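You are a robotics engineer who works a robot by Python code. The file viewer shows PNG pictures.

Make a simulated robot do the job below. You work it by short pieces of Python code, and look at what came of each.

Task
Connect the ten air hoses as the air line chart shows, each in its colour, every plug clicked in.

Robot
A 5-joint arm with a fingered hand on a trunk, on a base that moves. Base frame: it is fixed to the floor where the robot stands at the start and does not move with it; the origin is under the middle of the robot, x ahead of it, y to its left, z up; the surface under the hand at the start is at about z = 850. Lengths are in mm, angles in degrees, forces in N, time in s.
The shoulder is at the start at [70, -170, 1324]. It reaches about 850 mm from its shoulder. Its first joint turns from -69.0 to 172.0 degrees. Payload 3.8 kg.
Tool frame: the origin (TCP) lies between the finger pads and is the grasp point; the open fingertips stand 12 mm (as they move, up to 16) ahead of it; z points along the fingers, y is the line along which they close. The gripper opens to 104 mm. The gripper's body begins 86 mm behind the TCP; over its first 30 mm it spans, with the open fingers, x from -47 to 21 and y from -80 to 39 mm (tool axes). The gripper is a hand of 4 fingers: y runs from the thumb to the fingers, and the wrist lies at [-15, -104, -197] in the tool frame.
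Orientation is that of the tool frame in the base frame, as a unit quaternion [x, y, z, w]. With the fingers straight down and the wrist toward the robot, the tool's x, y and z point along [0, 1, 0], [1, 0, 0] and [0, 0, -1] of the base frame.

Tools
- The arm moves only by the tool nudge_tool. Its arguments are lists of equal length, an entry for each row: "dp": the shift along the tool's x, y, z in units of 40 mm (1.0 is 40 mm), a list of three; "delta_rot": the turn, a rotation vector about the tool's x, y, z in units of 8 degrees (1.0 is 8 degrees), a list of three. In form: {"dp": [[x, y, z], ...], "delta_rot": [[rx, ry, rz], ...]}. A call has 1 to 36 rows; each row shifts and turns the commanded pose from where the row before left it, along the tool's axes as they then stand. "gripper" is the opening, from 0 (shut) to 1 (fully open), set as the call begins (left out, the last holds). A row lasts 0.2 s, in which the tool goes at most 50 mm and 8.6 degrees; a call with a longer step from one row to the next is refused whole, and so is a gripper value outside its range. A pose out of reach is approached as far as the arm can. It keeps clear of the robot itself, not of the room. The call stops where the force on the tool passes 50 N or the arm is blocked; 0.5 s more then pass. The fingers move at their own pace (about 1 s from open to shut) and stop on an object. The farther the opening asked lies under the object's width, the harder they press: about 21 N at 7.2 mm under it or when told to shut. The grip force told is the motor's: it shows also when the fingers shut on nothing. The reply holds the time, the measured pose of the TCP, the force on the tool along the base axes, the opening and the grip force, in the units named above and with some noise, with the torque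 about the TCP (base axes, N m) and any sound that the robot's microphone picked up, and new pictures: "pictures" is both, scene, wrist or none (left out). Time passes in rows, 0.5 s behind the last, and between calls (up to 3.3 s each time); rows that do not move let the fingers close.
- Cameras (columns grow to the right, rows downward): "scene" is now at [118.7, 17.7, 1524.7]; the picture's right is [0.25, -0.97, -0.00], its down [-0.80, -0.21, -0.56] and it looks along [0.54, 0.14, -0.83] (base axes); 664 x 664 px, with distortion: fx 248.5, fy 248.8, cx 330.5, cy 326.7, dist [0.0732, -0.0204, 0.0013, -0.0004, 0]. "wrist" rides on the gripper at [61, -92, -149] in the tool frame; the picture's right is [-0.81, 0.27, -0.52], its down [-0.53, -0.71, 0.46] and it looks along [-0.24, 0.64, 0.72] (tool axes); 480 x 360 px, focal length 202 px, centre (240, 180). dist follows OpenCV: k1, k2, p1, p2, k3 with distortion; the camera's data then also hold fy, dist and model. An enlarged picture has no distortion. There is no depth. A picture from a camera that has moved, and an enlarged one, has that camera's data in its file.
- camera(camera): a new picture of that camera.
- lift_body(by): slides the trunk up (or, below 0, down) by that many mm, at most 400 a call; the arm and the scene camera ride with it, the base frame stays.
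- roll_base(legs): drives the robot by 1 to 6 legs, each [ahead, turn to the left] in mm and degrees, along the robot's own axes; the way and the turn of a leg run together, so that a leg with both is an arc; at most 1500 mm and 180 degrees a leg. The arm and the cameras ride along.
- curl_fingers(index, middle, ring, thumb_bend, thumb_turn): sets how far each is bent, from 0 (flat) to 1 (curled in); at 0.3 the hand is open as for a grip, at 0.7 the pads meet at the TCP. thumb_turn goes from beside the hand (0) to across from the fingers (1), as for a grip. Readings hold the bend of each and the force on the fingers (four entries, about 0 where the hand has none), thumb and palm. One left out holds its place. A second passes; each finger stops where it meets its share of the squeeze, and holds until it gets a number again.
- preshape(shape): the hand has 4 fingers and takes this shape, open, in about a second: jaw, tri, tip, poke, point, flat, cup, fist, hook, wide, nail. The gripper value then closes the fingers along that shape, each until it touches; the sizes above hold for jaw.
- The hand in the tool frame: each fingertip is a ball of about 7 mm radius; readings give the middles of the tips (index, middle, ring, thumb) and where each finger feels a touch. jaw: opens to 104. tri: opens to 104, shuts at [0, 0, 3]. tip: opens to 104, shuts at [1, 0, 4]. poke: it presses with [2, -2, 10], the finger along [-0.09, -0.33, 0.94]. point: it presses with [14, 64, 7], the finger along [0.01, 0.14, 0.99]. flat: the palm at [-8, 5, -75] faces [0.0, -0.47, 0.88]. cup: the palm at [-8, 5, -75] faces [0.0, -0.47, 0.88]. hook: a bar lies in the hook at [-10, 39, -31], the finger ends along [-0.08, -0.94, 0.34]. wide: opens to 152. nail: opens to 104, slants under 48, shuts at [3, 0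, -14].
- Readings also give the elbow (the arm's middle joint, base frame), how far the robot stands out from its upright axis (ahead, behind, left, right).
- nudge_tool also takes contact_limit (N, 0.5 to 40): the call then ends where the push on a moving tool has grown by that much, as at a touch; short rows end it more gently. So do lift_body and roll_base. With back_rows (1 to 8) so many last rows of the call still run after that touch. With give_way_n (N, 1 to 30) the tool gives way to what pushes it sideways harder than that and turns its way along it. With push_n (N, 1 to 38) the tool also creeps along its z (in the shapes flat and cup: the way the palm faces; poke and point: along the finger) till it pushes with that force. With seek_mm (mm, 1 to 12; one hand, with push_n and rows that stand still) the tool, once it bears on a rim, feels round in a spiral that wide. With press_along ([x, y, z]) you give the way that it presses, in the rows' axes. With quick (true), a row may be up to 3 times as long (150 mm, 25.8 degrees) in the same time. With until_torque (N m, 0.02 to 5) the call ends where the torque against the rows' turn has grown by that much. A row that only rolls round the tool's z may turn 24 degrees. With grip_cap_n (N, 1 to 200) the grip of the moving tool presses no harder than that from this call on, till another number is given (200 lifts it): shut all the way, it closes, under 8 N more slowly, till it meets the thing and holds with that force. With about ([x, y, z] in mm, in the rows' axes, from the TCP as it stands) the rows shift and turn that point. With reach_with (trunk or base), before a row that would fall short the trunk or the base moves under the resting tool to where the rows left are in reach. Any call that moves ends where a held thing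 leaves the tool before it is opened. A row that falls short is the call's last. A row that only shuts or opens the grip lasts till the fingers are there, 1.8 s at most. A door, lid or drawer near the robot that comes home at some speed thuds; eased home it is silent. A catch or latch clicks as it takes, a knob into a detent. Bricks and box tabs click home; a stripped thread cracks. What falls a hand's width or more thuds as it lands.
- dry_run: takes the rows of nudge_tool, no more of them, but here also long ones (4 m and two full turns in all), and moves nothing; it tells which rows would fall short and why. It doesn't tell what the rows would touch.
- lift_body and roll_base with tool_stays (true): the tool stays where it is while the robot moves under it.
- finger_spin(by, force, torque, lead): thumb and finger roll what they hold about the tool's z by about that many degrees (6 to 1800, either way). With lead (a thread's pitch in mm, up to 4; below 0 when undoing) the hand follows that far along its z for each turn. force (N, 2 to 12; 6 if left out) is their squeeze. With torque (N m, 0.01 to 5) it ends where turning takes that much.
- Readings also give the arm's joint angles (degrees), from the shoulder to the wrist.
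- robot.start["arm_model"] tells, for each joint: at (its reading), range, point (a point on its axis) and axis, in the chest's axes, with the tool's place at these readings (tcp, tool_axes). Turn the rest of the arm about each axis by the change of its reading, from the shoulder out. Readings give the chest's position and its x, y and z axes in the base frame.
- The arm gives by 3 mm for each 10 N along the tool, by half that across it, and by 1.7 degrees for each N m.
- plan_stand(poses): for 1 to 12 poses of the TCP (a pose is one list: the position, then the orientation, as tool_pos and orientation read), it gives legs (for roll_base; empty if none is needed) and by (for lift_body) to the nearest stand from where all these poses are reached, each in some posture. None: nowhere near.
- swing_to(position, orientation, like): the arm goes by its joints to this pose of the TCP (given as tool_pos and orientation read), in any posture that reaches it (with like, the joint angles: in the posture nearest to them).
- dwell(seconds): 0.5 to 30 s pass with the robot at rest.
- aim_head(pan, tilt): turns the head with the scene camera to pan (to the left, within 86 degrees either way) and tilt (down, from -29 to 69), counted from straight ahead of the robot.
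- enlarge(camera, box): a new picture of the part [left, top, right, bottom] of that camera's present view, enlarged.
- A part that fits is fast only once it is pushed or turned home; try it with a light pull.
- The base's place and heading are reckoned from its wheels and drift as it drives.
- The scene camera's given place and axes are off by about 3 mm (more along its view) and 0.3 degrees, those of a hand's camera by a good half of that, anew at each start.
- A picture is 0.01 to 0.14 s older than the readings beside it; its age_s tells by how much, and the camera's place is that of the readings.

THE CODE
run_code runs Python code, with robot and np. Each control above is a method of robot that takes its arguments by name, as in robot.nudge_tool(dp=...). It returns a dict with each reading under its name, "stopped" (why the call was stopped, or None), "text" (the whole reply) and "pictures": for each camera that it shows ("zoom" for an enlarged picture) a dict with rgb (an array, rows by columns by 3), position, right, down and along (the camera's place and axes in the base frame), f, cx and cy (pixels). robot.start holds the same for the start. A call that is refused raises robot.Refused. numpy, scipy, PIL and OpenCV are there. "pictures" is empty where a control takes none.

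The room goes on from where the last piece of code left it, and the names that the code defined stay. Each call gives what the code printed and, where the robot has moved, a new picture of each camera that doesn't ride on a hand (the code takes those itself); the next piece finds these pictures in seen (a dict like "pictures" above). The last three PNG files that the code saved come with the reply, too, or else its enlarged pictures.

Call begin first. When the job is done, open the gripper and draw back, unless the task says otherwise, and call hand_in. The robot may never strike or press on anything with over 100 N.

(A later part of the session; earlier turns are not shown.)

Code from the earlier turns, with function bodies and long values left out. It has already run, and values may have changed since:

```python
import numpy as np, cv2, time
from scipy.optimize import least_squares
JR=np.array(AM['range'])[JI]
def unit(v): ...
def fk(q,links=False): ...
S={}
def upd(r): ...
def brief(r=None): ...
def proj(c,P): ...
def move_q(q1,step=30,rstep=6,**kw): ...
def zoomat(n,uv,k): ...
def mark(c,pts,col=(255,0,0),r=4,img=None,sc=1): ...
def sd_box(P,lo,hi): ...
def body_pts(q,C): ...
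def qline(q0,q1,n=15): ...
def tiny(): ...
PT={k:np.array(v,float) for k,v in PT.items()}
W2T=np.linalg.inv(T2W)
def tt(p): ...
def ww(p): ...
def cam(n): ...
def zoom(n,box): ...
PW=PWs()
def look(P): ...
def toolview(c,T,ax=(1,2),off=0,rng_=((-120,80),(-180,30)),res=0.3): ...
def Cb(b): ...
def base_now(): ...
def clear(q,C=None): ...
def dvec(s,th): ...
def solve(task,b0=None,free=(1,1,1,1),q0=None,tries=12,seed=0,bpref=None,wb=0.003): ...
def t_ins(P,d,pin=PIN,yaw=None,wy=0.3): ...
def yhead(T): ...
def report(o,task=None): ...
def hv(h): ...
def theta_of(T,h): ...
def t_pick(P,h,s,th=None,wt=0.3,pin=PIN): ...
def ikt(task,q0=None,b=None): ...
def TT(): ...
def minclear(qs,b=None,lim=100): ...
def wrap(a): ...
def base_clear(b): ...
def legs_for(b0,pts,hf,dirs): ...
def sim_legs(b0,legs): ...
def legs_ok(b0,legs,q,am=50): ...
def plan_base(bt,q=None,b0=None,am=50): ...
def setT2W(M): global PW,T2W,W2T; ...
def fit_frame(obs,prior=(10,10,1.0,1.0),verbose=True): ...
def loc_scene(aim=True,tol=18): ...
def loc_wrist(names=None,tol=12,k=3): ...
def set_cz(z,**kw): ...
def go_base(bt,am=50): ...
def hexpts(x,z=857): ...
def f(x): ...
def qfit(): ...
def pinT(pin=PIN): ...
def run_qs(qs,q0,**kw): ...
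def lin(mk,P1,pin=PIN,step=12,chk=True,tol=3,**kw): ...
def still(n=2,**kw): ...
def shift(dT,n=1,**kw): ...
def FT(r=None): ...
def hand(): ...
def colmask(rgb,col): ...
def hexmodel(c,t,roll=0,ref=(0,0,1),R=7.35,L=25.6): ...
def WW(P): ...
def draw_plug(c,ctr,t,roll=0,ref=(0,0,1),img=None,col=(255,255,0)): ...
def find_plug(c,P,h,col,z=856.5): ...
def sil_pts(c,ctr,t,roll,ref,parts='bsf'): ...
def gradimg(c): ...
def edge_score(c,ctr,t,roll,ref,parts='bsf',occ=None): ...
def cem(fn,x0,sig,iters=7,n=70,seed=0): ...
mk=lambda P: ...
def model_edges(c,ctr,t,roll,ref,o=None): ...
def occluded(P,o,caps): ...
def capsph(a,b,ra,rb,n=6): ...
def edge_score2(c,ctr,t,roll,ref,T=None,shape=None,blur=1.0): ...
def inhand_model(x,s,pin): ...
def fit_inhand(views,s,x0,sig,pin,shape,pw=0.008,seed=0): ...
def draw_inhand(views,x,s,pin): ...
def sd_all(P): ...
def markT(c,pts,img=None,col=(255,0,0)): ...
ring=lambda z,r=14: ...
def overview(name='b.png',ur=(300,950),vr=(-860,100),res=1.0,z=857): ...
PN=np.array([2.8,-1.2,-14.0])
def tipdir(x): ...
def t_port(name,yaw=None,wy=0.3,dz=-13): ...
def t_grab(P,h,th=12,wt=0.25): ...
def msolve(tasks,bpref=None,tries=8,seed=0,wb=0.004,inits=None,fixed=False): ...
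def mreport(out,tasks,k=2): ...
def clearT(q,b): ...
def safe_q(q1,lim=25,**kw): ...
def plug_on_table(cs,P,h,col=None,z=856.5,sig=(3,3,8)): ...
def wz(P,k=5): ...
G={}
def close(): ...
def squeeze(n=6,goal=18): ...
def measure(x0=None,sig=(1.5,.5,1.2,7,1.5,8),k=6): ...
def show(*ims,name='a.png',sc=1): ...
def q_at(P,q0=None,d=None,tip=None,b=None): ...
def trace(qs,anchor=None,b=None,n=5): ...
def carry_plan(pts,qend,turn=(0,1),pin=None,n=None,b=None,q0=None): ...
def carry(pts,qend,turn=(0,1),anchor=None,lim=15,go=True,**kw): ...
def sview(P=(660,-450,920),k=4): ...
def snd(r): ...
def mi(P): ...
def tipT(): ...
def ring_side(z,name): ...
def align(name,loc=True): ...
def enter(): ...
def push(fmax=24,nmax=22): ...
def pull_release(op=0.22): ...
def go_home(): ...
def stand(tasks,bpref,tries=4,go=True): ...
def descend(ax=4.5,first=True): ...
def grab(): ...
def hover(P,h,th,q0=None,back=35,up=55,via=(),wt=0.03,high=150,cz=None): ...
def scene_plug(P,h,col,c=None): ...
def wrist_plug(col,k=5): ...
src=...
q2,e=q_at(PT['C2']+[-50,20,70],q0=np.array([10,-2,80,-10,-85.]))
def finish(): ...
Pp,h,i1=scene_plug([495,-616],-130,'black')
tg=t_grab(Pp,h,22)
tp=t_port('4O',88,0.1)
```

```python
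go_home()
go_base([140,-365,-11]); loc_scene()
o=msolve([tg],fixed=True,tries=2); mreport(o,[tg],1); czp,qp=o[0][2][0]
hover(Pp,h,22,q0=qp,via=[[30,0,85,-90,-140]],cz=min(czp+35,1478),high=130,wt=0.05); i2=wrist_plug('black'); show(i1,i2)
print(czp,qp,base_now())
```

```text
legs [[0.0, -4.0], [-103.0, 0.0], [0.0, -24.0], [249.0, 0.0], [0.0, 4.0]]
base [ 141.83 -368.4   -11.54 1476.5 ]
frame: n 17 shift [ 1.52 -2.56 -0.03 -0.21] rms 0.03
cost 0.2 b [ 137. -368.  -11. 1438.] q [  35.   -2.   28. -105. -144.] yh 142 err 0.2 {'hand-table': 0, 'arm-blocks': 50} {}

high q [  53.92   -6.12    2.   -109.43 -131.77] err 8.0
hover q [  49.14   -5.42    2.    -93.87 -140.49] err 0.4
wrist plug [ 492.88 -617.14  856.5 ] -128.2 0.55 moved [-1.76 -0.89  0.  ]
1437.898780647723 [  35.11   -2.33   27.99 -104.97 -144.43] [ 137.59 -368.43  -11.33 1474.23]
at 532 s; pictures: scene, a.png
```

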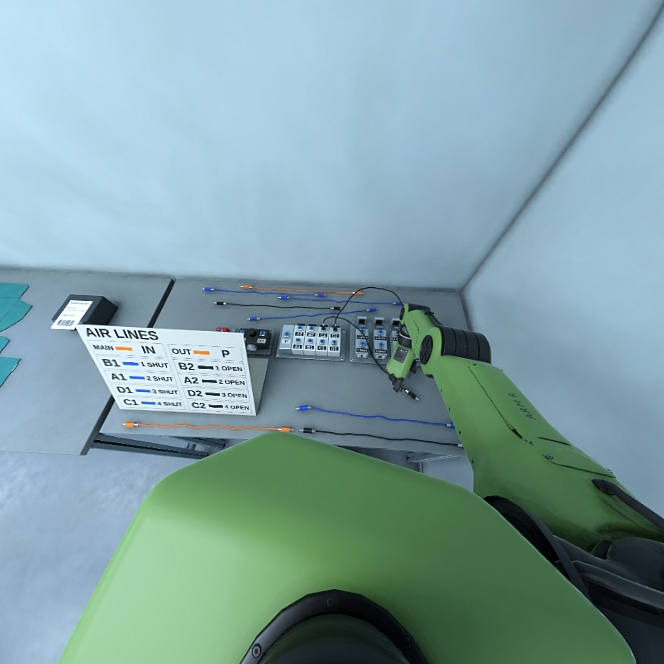

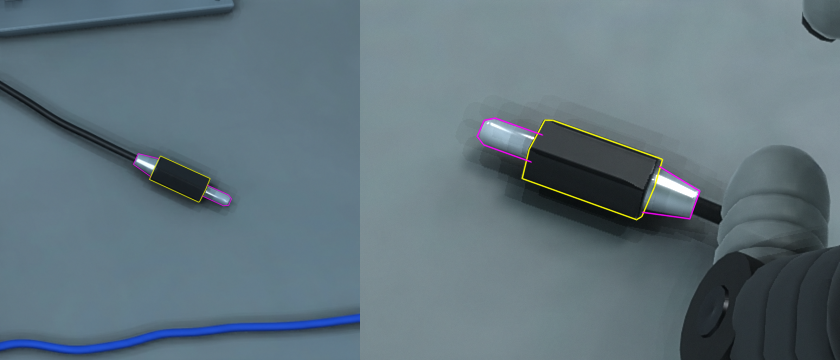

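```python
def folded_down(czp,qp,ax=5):
    b=base_now(); b[3]=czp; Pg=G['P']-hv(G['h'])*ax
    qg,e=ikt(t_pick(Pg+[0,0,12],G['h'],1,G['th'],wt=0.03,pin=PN),qp+[-2,0,6,-4,0],b); print('grasp posture',qg,e)
    if e>2 or qg[2]<18: raise RuntimeError('bad posture')
    set_cz(min(1478,czp+40)); safe_q(qg,lim=8); print(S['q'],pinT(PN)-Pg)
    set_cz(S['C'][2,3]-(pinT(PN)[2]-Pg[2]-13),contact_limit=5)
    if S['r']['stopped']: brief(); raise RuntimeError('touch')
    descend(ax=ax,first=False)
folded_down(czp,qp); i1=wz(G['P'],3); i2=grab(); show(i1,i2)
```

```text
grasp posture [  33.03   -2.67   34.14 -109.1  -143.61] 0.018378076770441173
[  33.2   -2.7   33.6 -108.7 -143.6] [-0.07  0.15 50.49]
above [ 1.53 -0.63  9.99] theta 21.3 y [-0.79  0.62 -0.  ] want [-0.79  0.62  0.  ]
down [1.95 0.55 1.37] [-0.41 -0.02  2.67] [0.0, 0.0, 0.0, 0.0, 3.3, 0.1] [None, None, None, [-1.6, -23.1, -8.0]]
w 8.6 ff 6.3 fF [7.6, 0.1, 0.1, 0.0, 6.7, 0.0] tips [4.0, 11.5, -12.9] [2.7, -13.7, -14.8]
w 10.2 ff 3.1 fF [3.2, 0.0, 0.1, 0.0, 3.0, 0.1] tips [3.3, 9.8, -14.2] [3.0, -14.7, -14.7]
w 7.8 ff 9.6 fF [8.4, 0.0, 0.0, 0.0, 7.9, 0.0] tips [3.3, 9.8, -14.2] [2.5, -13.9, -14.3]
inhand [ 6.39 -1.28  4.73 23.73 -1.52 -4.33] score 0.45 tip [30.54 -3.34  3.36]
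at 548 s; pictures: scene, a.png
```

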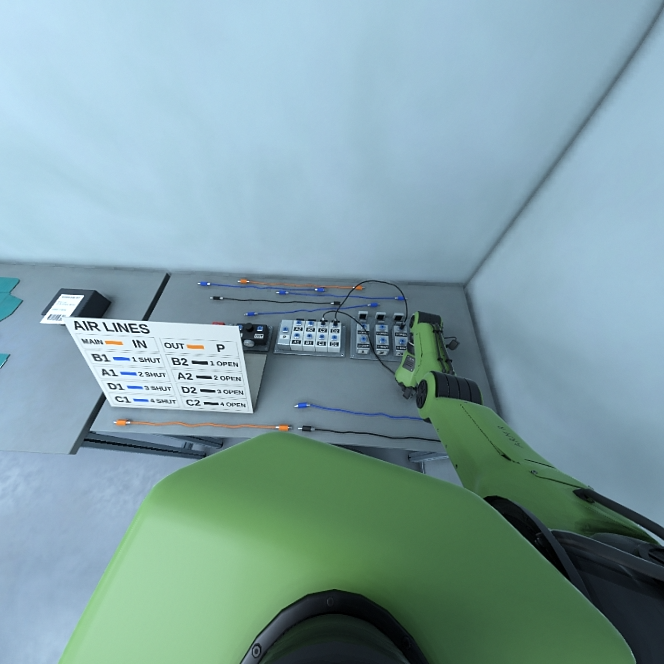

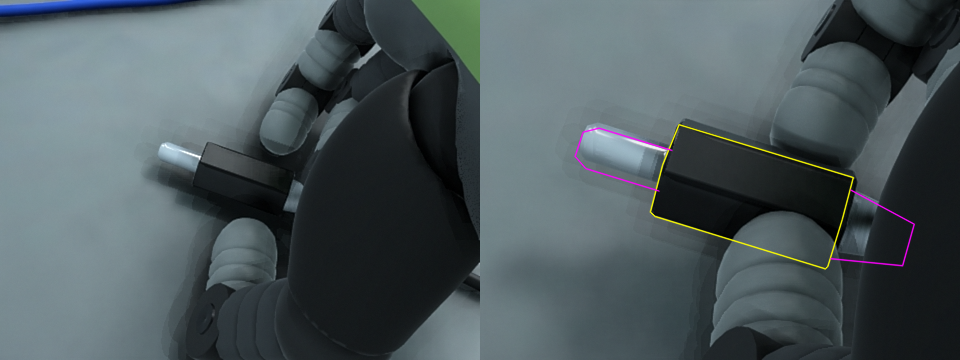

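```python
G['x']=np.array([6.,-.5,4.3,12,1,0]); G['tip'],G['d']=tipdir(G['x'])
set_cz(1478)
q2,e=q_at([590,-590,1020],q0=np.array([0,10,91,-20,-79.])); print(q2,e)
carry([pinT(PN)+[10,10,50],[540,-600,1020]],q2,turn=(0.15,1),anchor='C2'); hand()
def turn_keep(hf,P,step=11):
    while abs(hf-base_now()[2])>1.5:
        d=float(np.clip(hf-base_now()[2],-step,step)); b=base_now(); b[2]+=d
        m=minclear([S['q']],b)
        if any(v<20 for k,v in m.items() if k!='self') or min(base_clear(b).values())<30: raise RuntimeError('turn not clear %s'%m)
        r=upd(robot.roll_base(legs=[[0,d]]))
        if r['stopped']: brief(); raise RuntimeError('base stopped')
        p=tipT(); lin(mi,P,pin=G['tip'],step=20); print(base_now(),p,S['q'],'yh %.0f'%yhead(TT()))
for hf in (15,20,24):
    b=base_now(); b[2]=hf
    for cz in (1478,1420,1370):
        b[3]=cz; q,e=q_at(PT['4O']-[0,0,13],np.array([-20,46,71,34,-40.]),b=b); report((e,b,q))
```

```text
[-17.09 -14.58 104.28  -7.12 -97.67] 3.45639352780896e-06
carry rows 52 poserr 23 anchor 339 {'hand-table': 34, 'arm-blocks': 94, 'hand-blocks': -19, 'self': -32}
Traceback (most recent call last):
  File "code80", line 5, in <module>
    carry([pinT(PN)+[10,10,50],[540,-600,1020]],q2,turn=(0.15,1),anchor='C2'); hand()
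    ~~~~~^^^^^^^^^^^^^^^^^^^^^^^^^^^^^^^^^^^^^^^^^^^^^^^^^^^^^^^^^^^^^^^^^^^^
RuntimeError: carry not ok
at 549 s; pictures: scene
```

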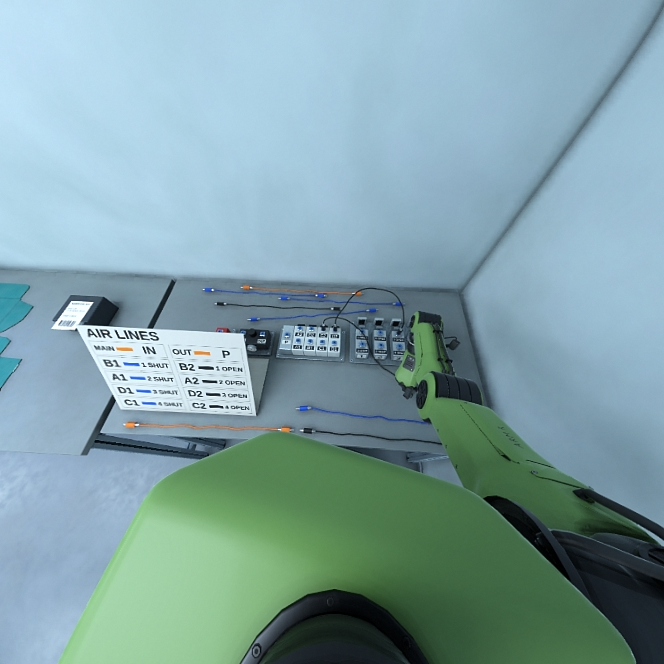

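```python
def dump(qs,k=5):
    C=Cb(base_now())
    for q in qs[::k]+[qs[-1]]:
        c=clear(q); print(q.round(0),((C@fk(q))[:3]@np.r_[PN,1]).round(0),round(c['hand-blocks']),round(c['self']))
qs,q0,em=carry_plan([pinT(PN)+[10,10,50],[540,-600,1020]],q2,(0.15,1)); dump(qs)
```

```text
[  33.   -3.   36. -111. -144.] [ 498. -614.  914.] 76 24
[  39.   -3.   26. -113. -143.] [ 504. -609.  937.] 76 41
[  44.   -4.   19. -113. -135.] [ 512. -605.  959.] 82 55
[  47.   -4.   18. -113. -127.] [ 528. -604.  977.] 87 62
[  49.   -5.   18. -113. -119.] [ 545. -603.  995.] 91 67
[  51.   -6.   18. -113. -112.] [ 562. -600. 1014.] 98 72
[  52.   -6.   22. -113. -104.] [ 583. -594. 1028.] 96 72
[  38.   -8.   42.  -96. -101.] [ 615. -573.  957.] 32 27
[  18.  -10.   66.  -69. -101.] [ 639. -551.  908.] -19 -27
[  -1.  -12.   90.  -41. -101.] [ 628. -559.  953.] 24 -12
[-17. -14. 107. -13. -99.] [ 584. -588. 1049.] 118 -32
[-17. -15. 104.  -7. -98.] [ 588. -587. 1052.] 119 -30
at 549 s; pictures: none, as the robot has not moved
```

```python
def q_pp(P,pitch,roll,q0,b=None):
    C=Cb(base_now() if b is None else b)
    r=least_squares(lambda x:np.r_[(C@fk(x))[:3]@np.r_[PN,1]-P,3*(x[0]+x[2]+x[3]-pitch),3*(x[4]-roll)],q0,bounds=(JR[:,0]+1,JR[:,1]-1)); return r.x,np.linalg.norm(r.fun)
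qa_,e=q_pp(np.array([525,-615,945.]),25,-125,np.array([0,-5,100,-75,-125.])); print(qa_,e)
carry([],qa_,anchor='C2'); hand()
r=upd(robot.roll_base(legs=[[0,12]])); print(base_now(),pinT(PN))
q2,e=q_at([600,-590,1010],q0=np.array([0,10,91,-20,-79.])); print(q2,e)
carry([pinT(PN)+[0,-30,40]],q2,anchor='C2'); hand()
for hf in (15,20,24):
    b=base_now(); b[2]=hf
    for cz in (1478,1420,1370):
        b[3]=cz; q,e=q_at(PT['4O']-[0,0,13],np.array([-20,46,71,34,-40.]),b=b); report((e,b,q))
show(sview((600,-480,900),3.5))
```

```text
[  -7.77   -4.28  103.33  -70.56 -125.  ] 3.410605131648481e-13
carry rows 17 poserr 0 anchor 340 {'hand-table': 52, 'hand-blocks': 77, 'self': 2}
w 7.5 ff 9.8 fF [8.9, 0.0, 0.0, 0.1, 8.5, 0.0] tips [3.3, 9.8, -14.2] [3.0, -14.0, -15.6]
[ 137.76 -367.52    0.66 1478.03] [ 566.59 -529.78  945.99]
[-21.36   6.92 106.45  -5.17 -76.96] 4.7069960011790103e-07
carry rows 14 poserr 0 anchor 311 {'hand-table': 72, 'hand-blocks': 49, 'self': -14}
w 7.4 ff 9.3 fF [8.3, 0.1, 0.1, 0.0, 8.8, 0.1] tips [3.3, 9.8, -14.2] [1.9, -12.8, -15.6]
cost 0.0 b [ 138. -368.   15. 1478.] q [ -9.  25.  62.  27. -59.] yh 67 err 0.0 {'hand-blocks': -7} {}
cost 0.0 b [ 138. -368.   15. 1420.] q [-16.  32.  78.  19. -53.] yh 71 err 0.0 {'hand-blocks': -4} {}
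cost 0.0 b [ 138. -368.   15. 1370.] q [-21.  40.  88.  16. -46.] yh 76 err 0.0 {'hand-blocks': 1} {}
cost 0.0 b [ 138. -368.   20. 1478.] q [-13.  30.  59.  34. -54.] yh 74 err 0.0 {'hand-blocks': -1} {}
cost 0.0 b [ 138. -368.   20. 1420.] q [-21.  38.  74.  30. -47.] yh 81 err 0.0 {'hand-blocks': 5} {}
cost 0.0 b [ 138. -368.   20. 1370.] q [-26.  48.  81.  32. -41.] yh 89 err 0.0 {'hand-blocks': 10, 'arm-wall': 41} {}
cost 0.0 b [ 138. -368.   24. 1478.] q [-15.  33.  54.  42. -51.] yh 80 err 0.0 {'hand-blocks': 4} {}
cost 0.0 b [ 138. -368.   24. 1420.] q [-23.  42.  68.  40. -45.] yh 88 err 0.0 {'hand-blocks': 10} {}
cost 0.0 b [ 138. -368.   24. 1370.] q [-29.  52.  73.  44. -39.] yh 98 err 0.0 {'hand-blocks': 11, 'arm-wall': 37} {}
at 557 s; pictures: scene, a.png
```

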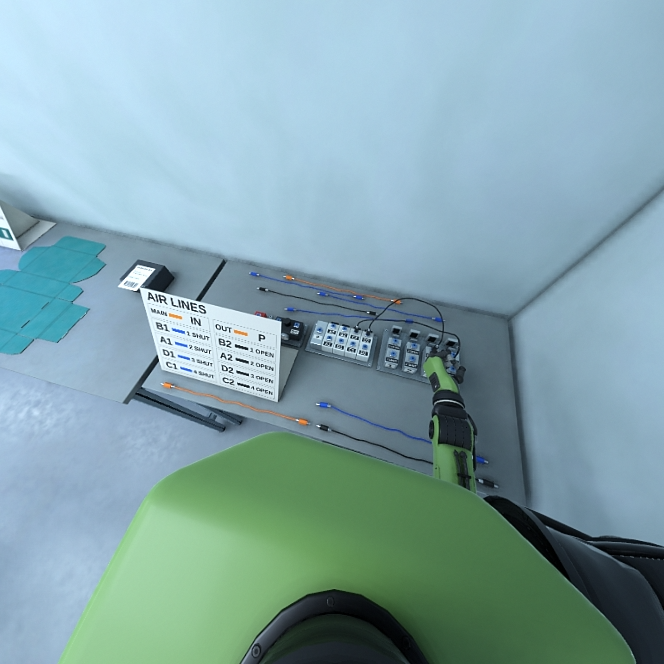

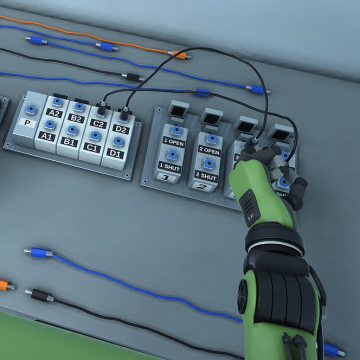

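```python
def turn_keep(hf,P,step=12):
    while abs(hf-base_now()[2])>1.5:
        d=float(np.clip(hf-base_now()[2],-step,step)); b=base_now(); b[2]+=d
        m=minclear([S['q']],b)
        if any(v<20 for k,v in m.items() if k!='self') or min(base_clear(b).values())<30: raise RuntimeError('turn not clear %s'%m)
        r=upd(robot.roll_base(legs=[[0,d]]))
        if r['stopped']: brief(); raise RuntimeError('base stopped')
        p=tipT(); lin(mi,P,pin=G['tip'],step=20); print(base_now(),p,S['q'],'yh %.0f'%yhead(TT()))
lin(mi,[575,-615,1005],pin=G['tip'])
turn_keep(24,[575,-615,1005]); 
lin(mi,[620,-635,1020],pin=G['tip']); set_cz(1420); loc_scene()
i1=align('4O'); show(i1,sview((660,-500,930),4),sc=1.3)
```

```text
[ 138.32 -367.99   12.72 1477.33] [ 617.06 -516.91 1003.64] [-37.7  42.7  98.5  25.8 -50.3] yh 88
Traceback (most recent call last):
  File "code83", line 11, in <module>
    turn_keep(24,[575,-615,1005]);
    ~~~~~~~~~^^^^^^^^^^^^^^^^^^^^
  File "code83", line 9, in turn_keep
    p=tipT(); lin(mi,P,pin=G['tip'],step=20); print(base_now(),p,S['q'],'yh %.0f'%yhead(TT()))
              ~~~^^^^^^^^^^^^^^^^^^^^^^^^^^^
RuntimeError: not clear {'arm-wall': 11, 'hand-wall': 81}
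at 564 s; pictures: scene
```

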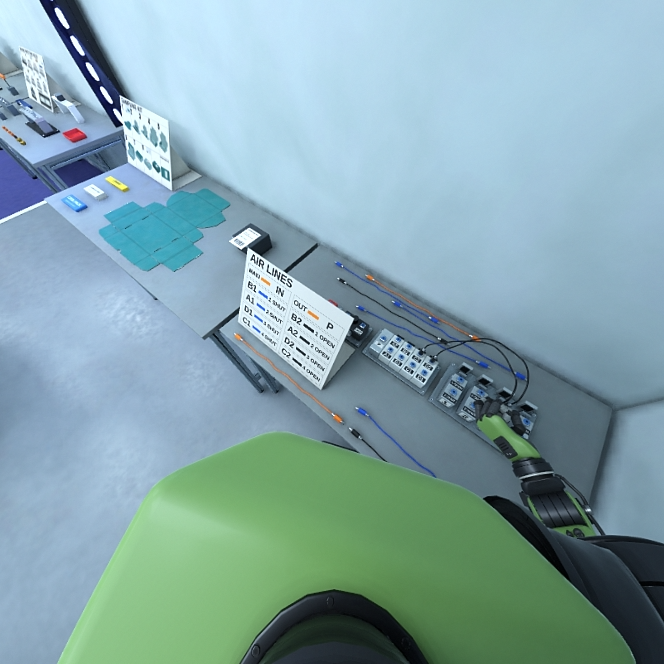

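```python
print(base_now(),tipT(),S['q'])
b=base_now()
for cz in (1478,1450,1425):
    b[3]=cz
    for P in ([650,-630,965],PT['4O']+[0,0,45],PT['4O']-[0,0,13]):
        q,e=q_at(P,b=b); report((e,b,q))
```

```text
[ 138.93 -367.59   24.15 1477.03] [ 616.09 -524.48 1004.66] [-37.6  42.4  98.5  25.6 -50.5]
cost 0.0 b [ 139. -368.   24. 1478.] q [-31.  45.  73.  45. -45.] yh 96 err 0.0 {'arm-wall': 53} {}
cost 0.0 b [ 139. -368.   24. 1478.] q [-24.  43.  68.  40. -44.] yh 89 err 0.0 {} {}
cost 0.0 b [ 139. -368.   24. 1478.] q [-15.  33.  54.  42. -51.] yh 80 err 0.0 {'hand-blocks': 4} {}
cost 0.0 b [ 139. -368.   24. 1450.] q [-34.  51.  75.  48. -43.] yh 102 err 0.0 {'arm-wall': 34} {}
cost 0.0 b [ 139. -368.   24. 1450.] q [-27.  48.  71.  42. -41.] yh 94 err 0.0 {'arm-wall': 51} {}
cost 0.0 b [ 139. -368.   24. 1450.] q [-20.  38.  62.  40. -48.] yh 84 err 0.0 {'hand-blocks': 7} {}
cost 0.0 b [ 139. -368.   24. 1425.] q [-36.  56.  76.  52. -40.] yh 108 err 0.0 {'arm-wall': 20} {}
cost 0.0 b [ 139. -368.   24. 1425.] q [-29.  53.  73.  46. -39.] yh 100 err 0.0 {'arm-wall': 35} {}
cost 0.0 b [ 139. -368.   24. 1425.] q [-23.  42.  67.  40. -45.] yh 88 err 0.0 {'hand-blocks': 10} {}
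at 564 s; pictures: none, as the robot has not moved
```

```python
lib22 = r'''
def shift5(dT,n=1,**kw):
    q0=qfit(); C=W2T@S['C']; T0=C@fk(q0); P=T0[:3,:3]@G['tip']+T0[:3,3]; d0=T0[:3,:3]@G['d']; qs=[]; q=q0
    for i in range(1,n+1):
        q,e=ikt(lambda T:np.r_[T[:3,:3]@G['tip']+T[:3,3]-P-np.array(dT,float)*i/n,57*(T[:3,:3]@G['d']-d0)],q); qs.append(q)
    return run_qs(qs,q0,**kw)
def finish():
    i1=enter()
    if tipT()[2]-911>-5.5: show(i1); raise RuntimeError('not in the hole')
    if not push(): show(i1,wz(tipT()+[0,0,14],5)); raise RuntimeError('no click')
    i2=pull_release(); return i2,wz(PT[G['port']]+[0,0,15],3)
def q_pp(P,pitch,roll,q0,b=None):
    C=Cb(base_now() if b is None else b)
    r=least_squares(lambda x:np.r_[(C@fk(x))[:3]@np.r_[PN,1]-P,3*(x[0]+x[2]+x[3]-pitch),3*(x[4]-roll)],q0,bounds=(JR[:,0]+1,JR[:,1]-1)); return r.x,np.linalg.norm(r.fun)
'''
open('lib22.py','w').write(lib22); exec(lib22)
src=open('lib19.py').read().replace("r=shift([","r=shift5([").replace("    shift([0,0,F[2]*0.4])","    shift5([0,0,F[2]*0.4])")
open('lib19.py','w').write(src); exec(src)
lin(mi,[655,-625,1000],pin=G['tip'],step=15); lin(mi,PT['4O']+[0,0,80],pin=G['tip'],step=12); set_cz(1442)
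c=look(ww([660,-450,911]))
i1=align('4O'); show(i1,sview((660,-500,930),4),sc=1.3)
```

```text
inhand [ 5.8  -0.33  4.82 13.25  0.66  3.27] score 0.59 tip [32.65 -1.16 -2.02]
frame: n 3 shift [-0.47 -1.81 -0.33 -0.05] rms 0.09
inhand [ 5.7  -0.42  5.67 13.41  1.02  6.2 ] 0.57 ring (array([-0.44,  0.79, -0.  ]), np.float64(15.600000000000001)) tip-aim [1.85 0.78 6.47] yh 88 clear {'hand-table': 39, 'hand-blocks': 9}
at 573 s; pictures: scene, a.png
```

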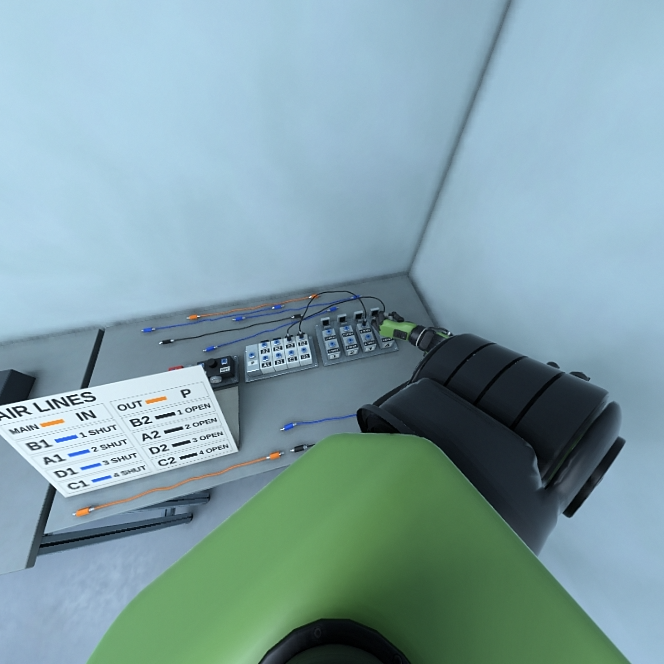

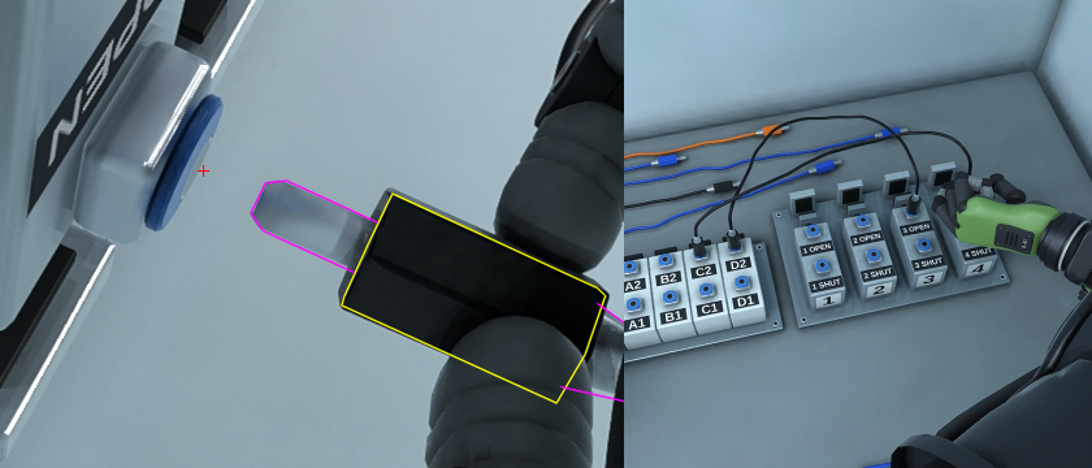

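```python
show(*finish())
```

```text
touch at [-1.15  0.06 -0.71] [ 0.39 -0.61  1.9 ]
seek None [ 1.05 -0.9  -1.22] [ 0.09 -0.06  0.38]
Traceback (most recent call last):
  File "code86", line 2, in <module>
    show(*finish())
          ~~~~~~^^
RuntimeError: not in the hole
at 592 s; pictures: scene, a.png
```

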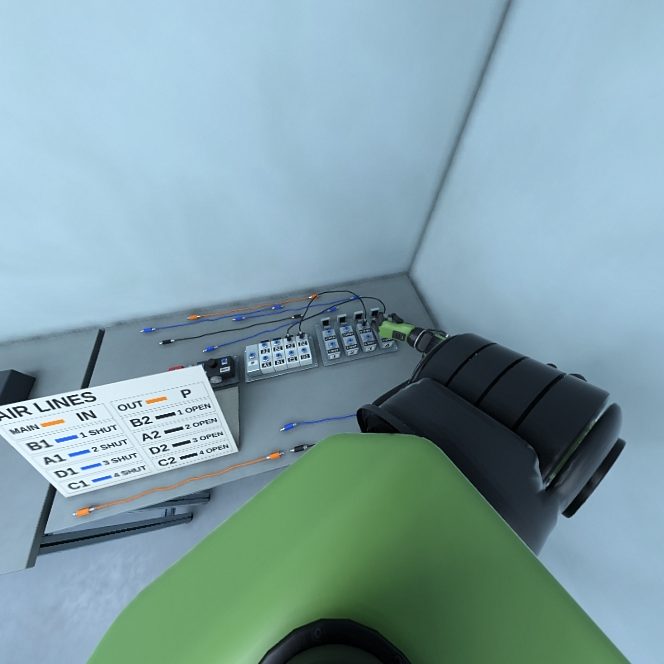

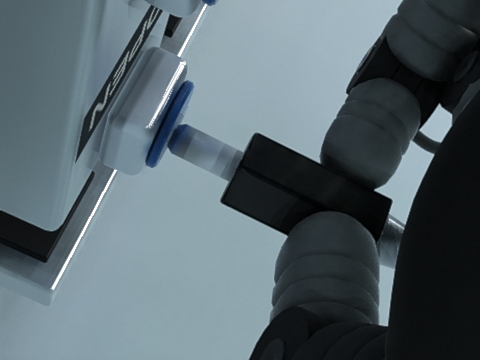

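```python
brief(); hand()
z=wz(tipT()+[0,0,7],6); v=(z,TT()); x,s=fit_inhand([v],1,np.r_[G['x'][0],-0.5,G['x'][2:4],0.7,G['x'][5]],(1.0,.35,1.5,4,1.0,8),PN,'nail')
t_,d_=tipdir(x); print(x,s,t_,pinT(t_)-PT['4O'],TT()[:3,:3]@d_,ring_side(z,'4O'))
c=cam('scene'); zs_=zoomat('scene',proj(c,ww(tipT()+[0,0,25])),14)
show(mark(z,proj(z,PW['4O']),img=draw_inhand([v],x,1,PN)[0]),draw_inhand([(zs_,TT())],x,1,PN)[0],sc=1.4)
```

```text
t 592.0 p [901.2, -309.3, 940.6] q [-22.8  41.3  66.3  38.9 -44.3] F [0.2, 0.2, -0.1] w 6.3 ff 9.0 base [275.0, -279.7, 47.5] cz 1442.7 stop None
   >> mean force: [0.11, -0.02, 0.38] | touch: [[3.3, 5.0, -9.3], -, -, [3.4, -7.8, -9.6]] | out of reach, approached as far as the arm can: row 3 (row 3: the arm can't take that pose from this posture; short by 0.0 mm and 0.0 degrees) | joints allow a turn about the tool's z of: [0.0, 0.0] | the tool went since the first touch: [2.5, 0.0, 0.3]
w 6.3 ff 9.0 fF [10.0, 0.0, 0.0, 0.0, 10.4, 0.1] tips [2.8, 8.9, -12.7] [3.2, -12.8, -16.0]
[ 5.18 -0.75  7.1  11.97  1.27  0.65] 0.5672052100802657 [31.82 -1.26 -0.59] [ 1.69 -1.14 -0.86] [-0.02  0.01 -1.  ] (array([ 0.1 , -0.18,  0.  ]), np.float64(15.4))
at 592 s; pictures: a.png
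```

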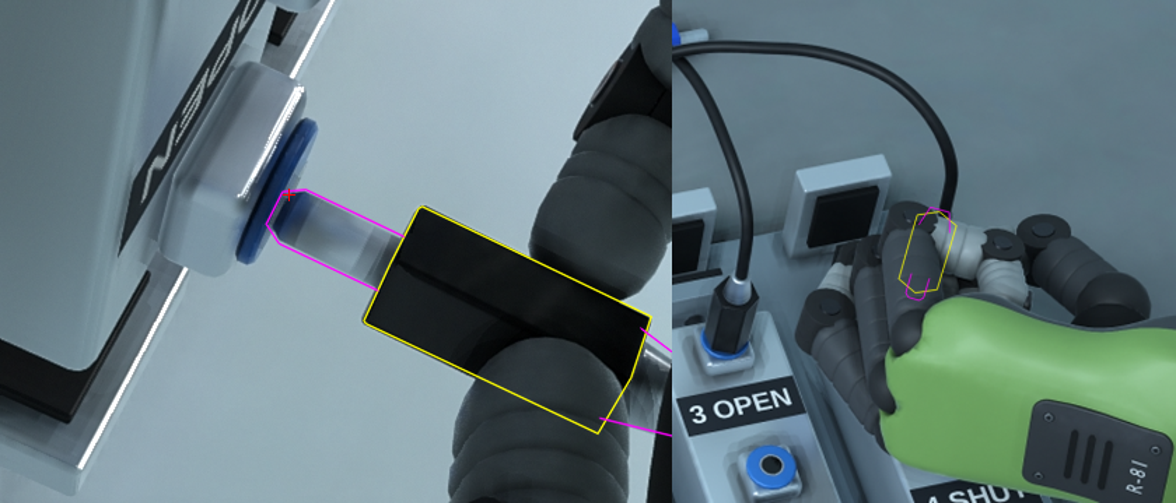

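```python
lib23 = r'''
def look_tip():
    name=G['port']; z=wz(tipT()+[0,0,7],6); v=(z,TT())
    x,s=fit_inhand([v],1,np.r_[G['x'][0],-0.5,G['x'][2:4],0.7,G['x'][5]],(1.0,.35,1.5,4,1.0,8),PN,'nail'); G['x']=x; G['tip'],G['d']=tipdir(x)
    rs=ring_side(z,name); w=unit((PT[name]-tt(z['position']))*[1,1,0]); sd=np.cross(w,[0,0,1])
    e=PT[name]+(rs[0] if rs else 0)-tipT()
    G['img']=mark(z,proj(z,ww(PT[name]+(rs[0] if rs else 0))),img=draw_inhand([v],x,1,PN)[0])
    return e@sd,e@w,-e[2],sd,w,rs is not None,s
def enter(offs=(0,1.3,-1.3,2.6,-2.6)):
    name=G['port']; acc=0; ed_all=[]
    for k,off in enumerate(offs):
        for it in range(3):
            es,ed,dz,sd,w,okr,s=look_tip(); ed_all.append(ed+acc)
            mv=np.mean(ed_all[-3:])+off-acc
            print('  side %.1f depth %.1f z %.1f ring %s sc %.2f n %.1f th %.0f'%(es,ed,dz,okr,s,G['x'][2],G['x'][3]))
            if abs(es)<0.45 and abs(mv)<0.5 and dz<4.5: break
            shift5(sd*es+w*mv+[0,0,2.0-dz],n=2); acc+=mv; still(1)
        z0=tipT()[2]-911
        r=shift5([0,0,-(z0+9)],n=9,contact_limit=3.0); dz=tipT()[2]-911
        if dz>-5:
            r=shift5([0,0,-2.5],n=2); still(2); dz=tipT()[2]-911
        print('probe',off,'depth %.1f'%dz,FT())
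        if dz<-5.2: return wz(tipT()+[0,0,14],5)
        shift5([0,0,2.0-dz+0.5*max(0,FT()[2])],n=3); still(1)
    return G['img']
'''
open('lib23.py','w').write(lib23); exec(lib23)
G['x']=x; G['tip'],G['d']=tipdir(x)
shift5([0,0,4],n=2); still(1)
i1=enter(); show(G['img'],i1)
```

```text
side -2.0 depth 0.4 z 2.8 ring True sc 0.52 n 6.4 th 11
  side 0.1 depth 2.0 z 2.1 ring True sc 0.49 n 3.3 th 9
  side -0.3 depth -0.5 z 1.5 ring True sc 0.54 n 5.2 th 10
probe 0 depth -6.1 [ 0.83  1.17 -0.6 ]
at 598 s; pictures: scene, a.png
```

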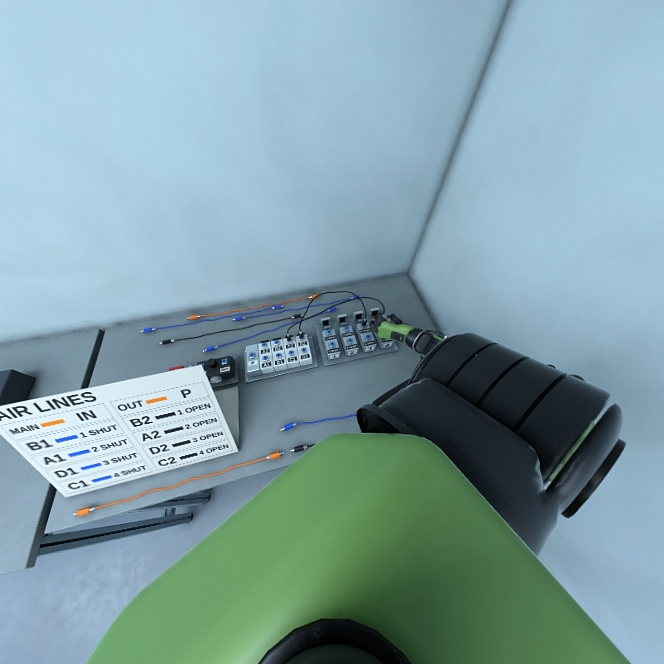

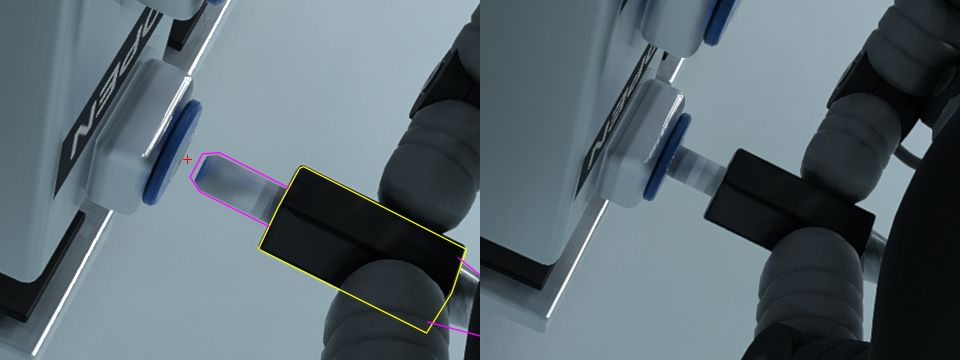

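```python
src=open('lib23.py').read().replace("np.r_[G['x'][0],-0.5,G['x'][2:4],0.7,G['x'][5]],(1.0,.35,1.5,4,1.0,8)","np.r_[G['x'][0],-0.6,0.5*G['x'][2]+2.4,0.5*G['x'][3]+5.5,1.0,0],(1.0,.3,0.6,2.5,1.0,6)")
open('lib23.py','w').write(src); exec(src)
if push():
    i2=pull_release(); show(i2,wz(PT['4O']+[0,0,15],3))
else: show(wz(tipT()+[0,0,14],5))
```

```text
['heard: snap']
-6.4:3(-0,-1) -7.7:4(1,-1) -8.4:7(1,-0) -10.5:10(-0,-1) -11.0:13(-1,-2) -12.4:14(-1,-2) -14.9:10(-1,-0) grip 6.3 21.6 [[4.8, 4.2, -9.1], None, None, [2.9, -7.5, -10.1]]
pull [-0.92  2.04 -6.3 ] rose 0.9 []
away [ 0.99 -0.97  0.4 ]
at 617 s; pictures: scene, a.png
```

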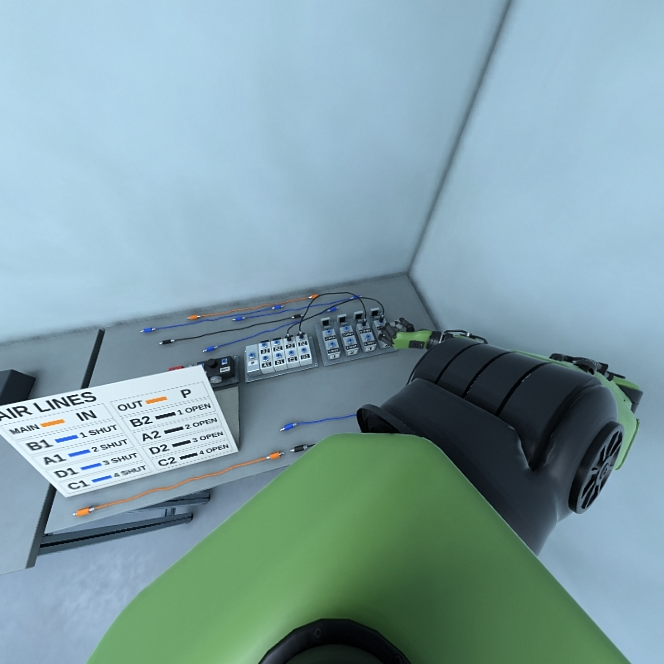

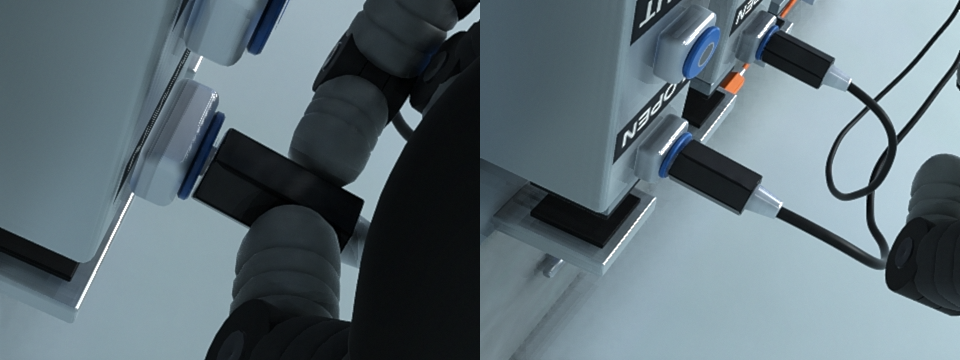

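```python
lib24 = r'''
ARCH=[([683,-650,900],[860,-305,1110])]
def arch_clear(qs,b=None):
    b=base_now() if b is None else b; m=1e9
    for q in qs:
        A,H,T=body_pts(q,Cb(b)); B=np.vstack([A,H])
        for lo,hi in ARCH: m=min(m,(sd_box(B[:,:3],lo,hi)-B[:,3]).min())
    return m
def safe_q(q1,lim=25,arch=0,**kw):
    qs=qline(S['q'],q1,20); m=minclear(qs); m0=clear(S['q']); a=arch_clear(qs)
    if any(v<min(lim,m0[k]-3) for k,v in m.items() if k!='self') or m.get('self',99)<-25 or a<min(arch,arch_clear(qs[:1])-2): raise RuntimeError('path not clear %s arch %.0f'%(m,a))
    r=move_q(q1,**kw)
    if r['stopped']: brief(); raise RuntimeError('arm stopped')
    return r
QH=np.array([5,5,135,-85,0.])
def route(q1,lim=25,tries=300,**kw):
    """straight in joint space, or by one via posture"""
    q0=S['q']; q1=np.array(q1,float); m0=clear(q0); a0=arch_clear([q0]); m1=clear(q1); a1=arch_clear([q1])
    def ok(a,b,n=14):
        for q in qline(a,b,n):
            c=clear(q)
            if any(v<min(lim+3,m0[k]-1,m1[k]-1) for k,v in c.items() if k!='self') or c['self']<-18 or arch_clear([q])<min(5,a0-1,a1-1): return False
        return True
    if ok(q0,q1,20): return move_q(q1,**kw)
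    rg=np.random.default_rng(1); V=[np.clip(q0+(q1-q0)*rg.uniform(.2,.8)+rg.normal(size=5)*[18,14,20,22,10],JR[:,0]+[10,6,20,4,5],JR[:,1]-6) for i in range(tries)]
    V.sort(key=lambda v:np.linalg.norm(v-q0)+np.linalg.norm(v-q1))
    for v in V:
        if ok(q0,v) and ok(v,q1):
            r=move_q(v,**kw)
            if r['stopped']: brief(); raise RuntimeError('arm stopped')
            r=move_q(q1)
            if r['stopped']: brief(); raise RuntimeError('arm stopped')
            return r
    raise RuntimeError('no route')
def go_home(): set_cz(1478); route(QH)
'''
open('lib24.py','w').write(lib24); exec(lib24)
print(clear(S['q']),arch_clear([S['q']]),Cb([0,0,0,1478])@fk(QH))
go_home(); brief()
stand([t_grab([361,-288],90,14),t_port('B2',65,0.1)],[-30,-250,13,1400],tries=2)
sh=overview(ur=(330,950),vr=(-860,100))
```

```text
{'arm-table': 136.7638550810923, 'hand-table': 85.53370827550327, 'arm-blocks': 172.2648750454823, 'hand-blocks': 55.808430564919725, 'arm-chart': 514.8744532193913, 'hand-chart': 464.71623631905067, 'arm-wall': 36.996308867898506, 'hand-wall': 84.93125474989438, 'self': 199.67549226487546} 44.204580468414704 [[   0.01    0.95    0.31  494.22]
 [   1.      0.02   -0.09 -183.18]
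 [  -0.09    0.31   -0.95 1185.2 ]
 [   0.      0.      0.      1.  ]]
t 625.0 p [746.3, -38.7, 1184.8] q [  5.2   5.1 134.8 -84.9   0.2] F [0.0, 0.2, -0.1] w 23.4 ff 0.1 base [275.0, -279.7, 47.5] cz 1477.5 stop None
   >> joints allow a turn about the tool's z of: [0.0, 0.0]
cost 0.3 b [ -77. -281.   13. 1458.] q [-10.  -4.  88. -39.  15.] yh -0 err 0.1 {'hand-table': 0, 'self': 10} {}
cost 0.3 b [ -77. -281.   13. 1342.] q [ 32.  -3.  46.   3. -86.] yh 67 err 0.2 {'hand-blocks': 9, 'self': 19} {}

legs [[0.0, -46.0], [-232.0, 0.0], [0.0, 35.0]]
base [ -76.77 -277.36   12.55 1477.65]
frame: n 12 shift [-0.12  1.29  0.07 -0.1 ] rms 0.07
cost 0.3 b [ -77. -279.   13. 1457.] q [-10.  -4.  88. -39.  15.] yh -0 err 0.1 {'hand-table': 0, 'self': 10} {}
cost 0.3 b [ -77. -279.   13. 1331.] q [ 31.  -3.  50.   0. -86.] yh 67 err 0.2 {'hand-blocks': 9, 'self': 16} {}
at 632 s; pictures: scene, b.png
```

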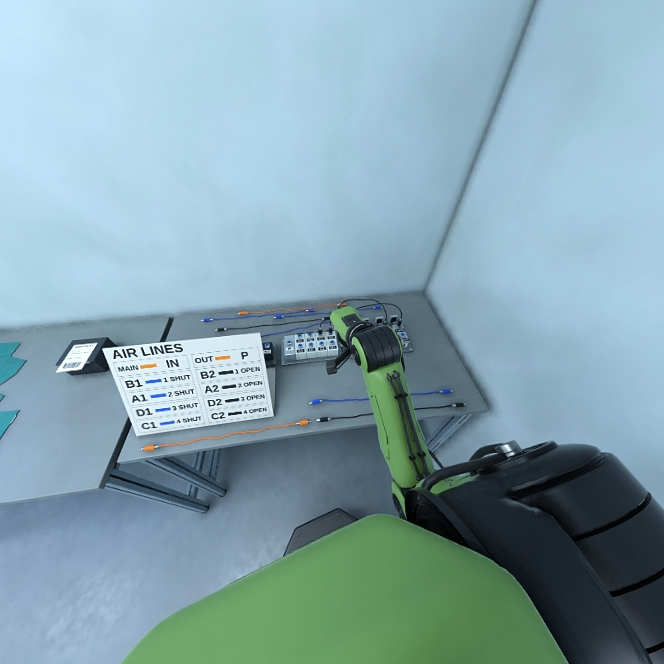

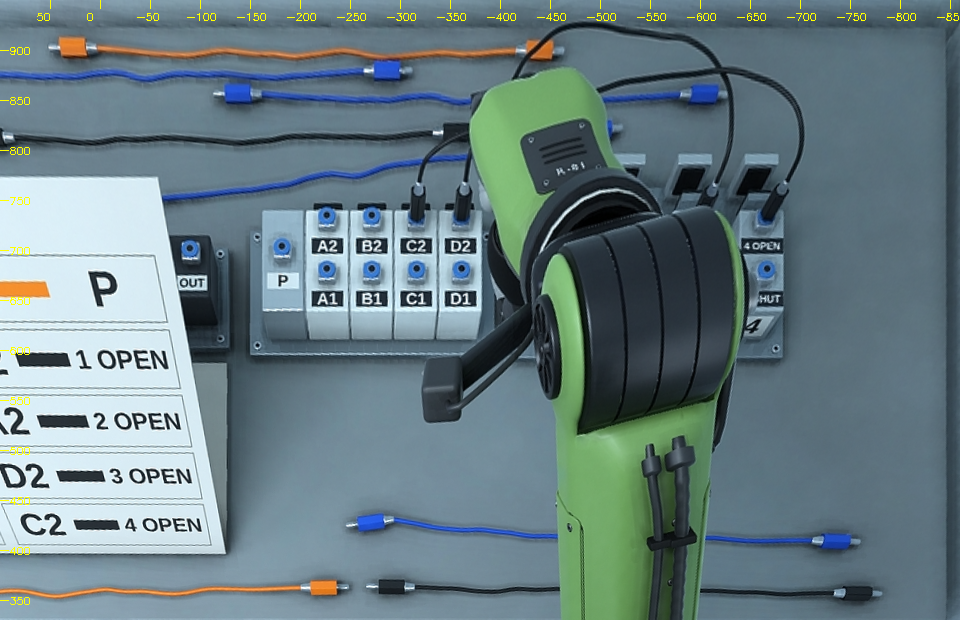

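```python
Pp,h,i1=scene_plug([362,-290],90,'black')
(czp,qp),(czi,qi)=G['plan']
hover(Pp,h,14,q0=qp,cz=1440); i2=wrist_plug('black'); descend(ax=5); i3=grab(); show(i2,i3)
```

```text
scene plug [ 363.59 -291.1   856.5 ] 87.9 0.52
high q [-12.93  -0.38 117.72 -66.24  18.4 ] err 0.1
hover q [-13.27  -0.29 106.69 -54.9   18.43] err 0.1
wrist plug [ 364.63 -291.47  856.5 ] 88.9 0.63 moved [ 1.04 -0.37  0.  ]
above [0.58 0.87 9.96] theta 13.7 y [ 1.   -0.02 -0.01] want [ 1.   -0.02  0.  ]
down [0.88 0.44 1.55] [-0.24 -0.67  3.25] [0.1, 0.0, 0.0, 0.1, 5.4, 0.0] [None, None, None, [-2.6, -23.1, -6.5]]
w 9.8 ff 6.2 fF [6.6, 0.1, 0.1, 0.0, 7.6, 0.1] tips [4.1, 10.5, -13.9] [2.7, -14.0, -14.5]
w 9.2 ff 2.3 fF [3.9, 0.0, 0.1, 0.1, 3.4, 0.0] tips [1.9, 10.1, -13.3] [2.0, -14.0, -15.0]
w 8.1 ff 9.1 fF [9.0, 0.0, 0.0, 0.0, 8.4, 0.0] tips [3.5, 10.2, -14.4] [3.1, -14.0, -14.7]
inhand [ 3.51 -0.05  0.54 14.93  0.07  3.02] score 0.44 tip [31.17 -1.22 -5.87]
at 648 s; pictures: scene, a.png
```

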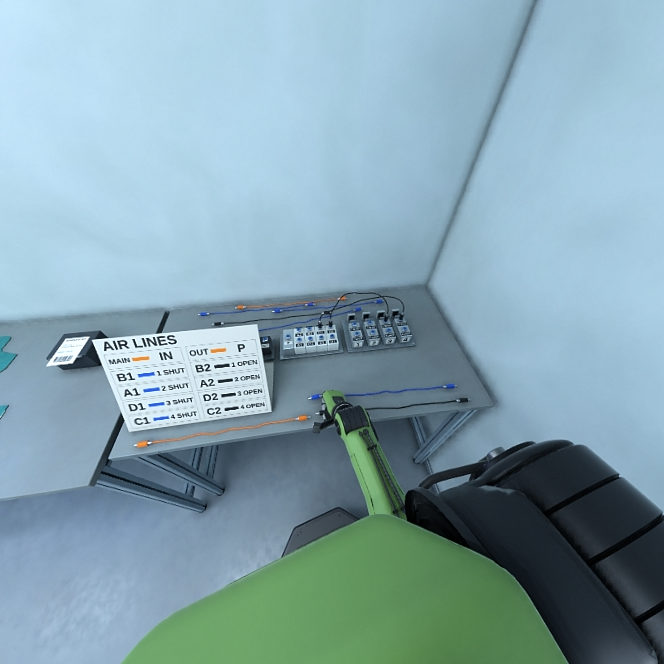

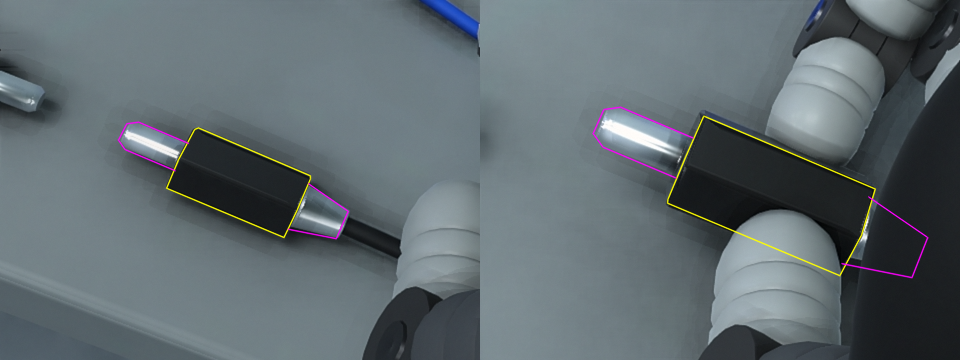

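```python
G['x']=np.array([3.5,-.5,4.5,11,1,0]); G['tip'],G['d']=tipdir(G['x'])
set_cz(1478)
b=base_now()
for back in (0,80,140):
    bb=b.copy(); bb[:2]-=hv(b[2])[:2]*back
    print(back,base_clear(bb))
    for P,pi_,ro in [((370,-420,1120),55,45),((375,-660,1345),80,70),((500,-620,1345),80,70)]:
        print('  ',q_pp(np.array(P,float),pi_,ro,np.array([10,10,120,-70,50.]),bb))
```

```text
0 {'col': np.float64(390.5039981643749), 'wall': np.float64(267.27006990265727), 'legs': np.float64(394.3403571014867), 'other': np.float64(87.65522597286093), 'chest': np.float64(337.87148747411896)}
   (array([-23.12,  26.81, 136.02, -57.9 ,  45.  ]), np.float64(2.850153339314201e-13))
   (array([   5.65,   67.94,  143.  , -105.32,   64.18]), np.float64(144.54431013007888))
   (array([ -4.55,  77.4 , 124.15, -55.98,  67.35]), np.float64(73.59851226812467))
80 {'col': np.float64(468.57343509937874), 'wall': np.float64(249.80115417638922), 'legs': np.float64(433.67395949450577), 'other': np.float64(9.585789037857069), 'chest': np.float64(384.0999304688813)}
   (array([ -7.93,  18.19, 124.75, -61.81,  45.  ]), np.float64(1.621843951300168e-13))
   (array([  0.09,  72.31, 134.44, -81.3 ,  65.74]), np.float64(106.68159728036667))
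   (array([-16.43,  98.89, 100.57,  -4.06,  70.01]), np.float64(3.0000890200383905))
140 {'col': np.float64(527.1255128006317), 'wall': np.float64(236.69946738168812), 'legs': np.float64(467.47591293002654), 'other': np.float64(-48.9662886633958), 'chest': np.float64(424.92815984647774)}
   (array([  2.24,  14.46, 114.31, -61.55,  45.  ]), np.float64(1.8101416121193376e-13))
   (array([ -5.6 ,  79.35, 119.16, -48.1 ,  67.63]), np.float64(70.90232543807304))
   (array([ 15.02,  50.96, 100.94, -35.97,  70.  ]), np.float64(4.721768995590352e-13))
at 649 s; pictures: scene
```

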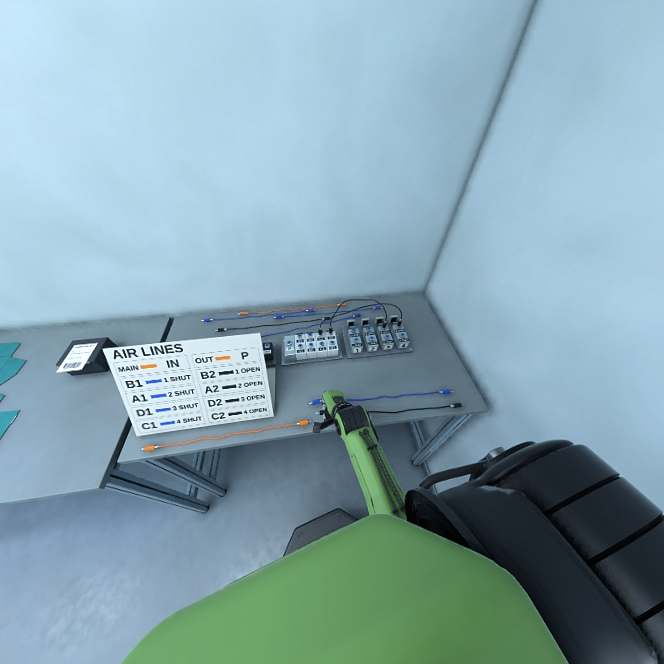

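```python
qa_,e=q_pp(np.array([400,-400,1090.]),50,35,np.array([0,10,120,-70,35.])); print(qa_,e)
qb_,e=q_pp(np.array([560,-560,1345.]),75,55,np.array([30,20,110,-70,55.])); print(qb_,e)
carry([],qa_); carry([[470,-500,1250]],qb_); still(5); hand(); print(FT())
c=cam('scene'); show(zoomat('scene',proj(c,ww([500,-560,1000])),2.5),cam('wrist'),sc=1.3)
```

```text
[-14.01  16.05 127.99 -63.98  35.  ] 1.621843951300168e-13
[  1.04  66.14 120.65 -46.69  55.  ] 2.5776155819154743e-13
carry rows 12 poserr 0 anchor 0 {'hand-table': 66, 'self': 5}
carry rows 20 poserr 0 anchor 0 {'arm-wall': 75, 'self': 87}
w 7.5 ff 9.3 fF [8.0, 0.1, 0.0, 0.0, 8.0, 0.0] tips [3.0, 10.1, -12.9] [2.3, -12.9, -16.3]
[-0.27  0.18 -0.2 ]
at 659 s; pictures: scene, a.png
```

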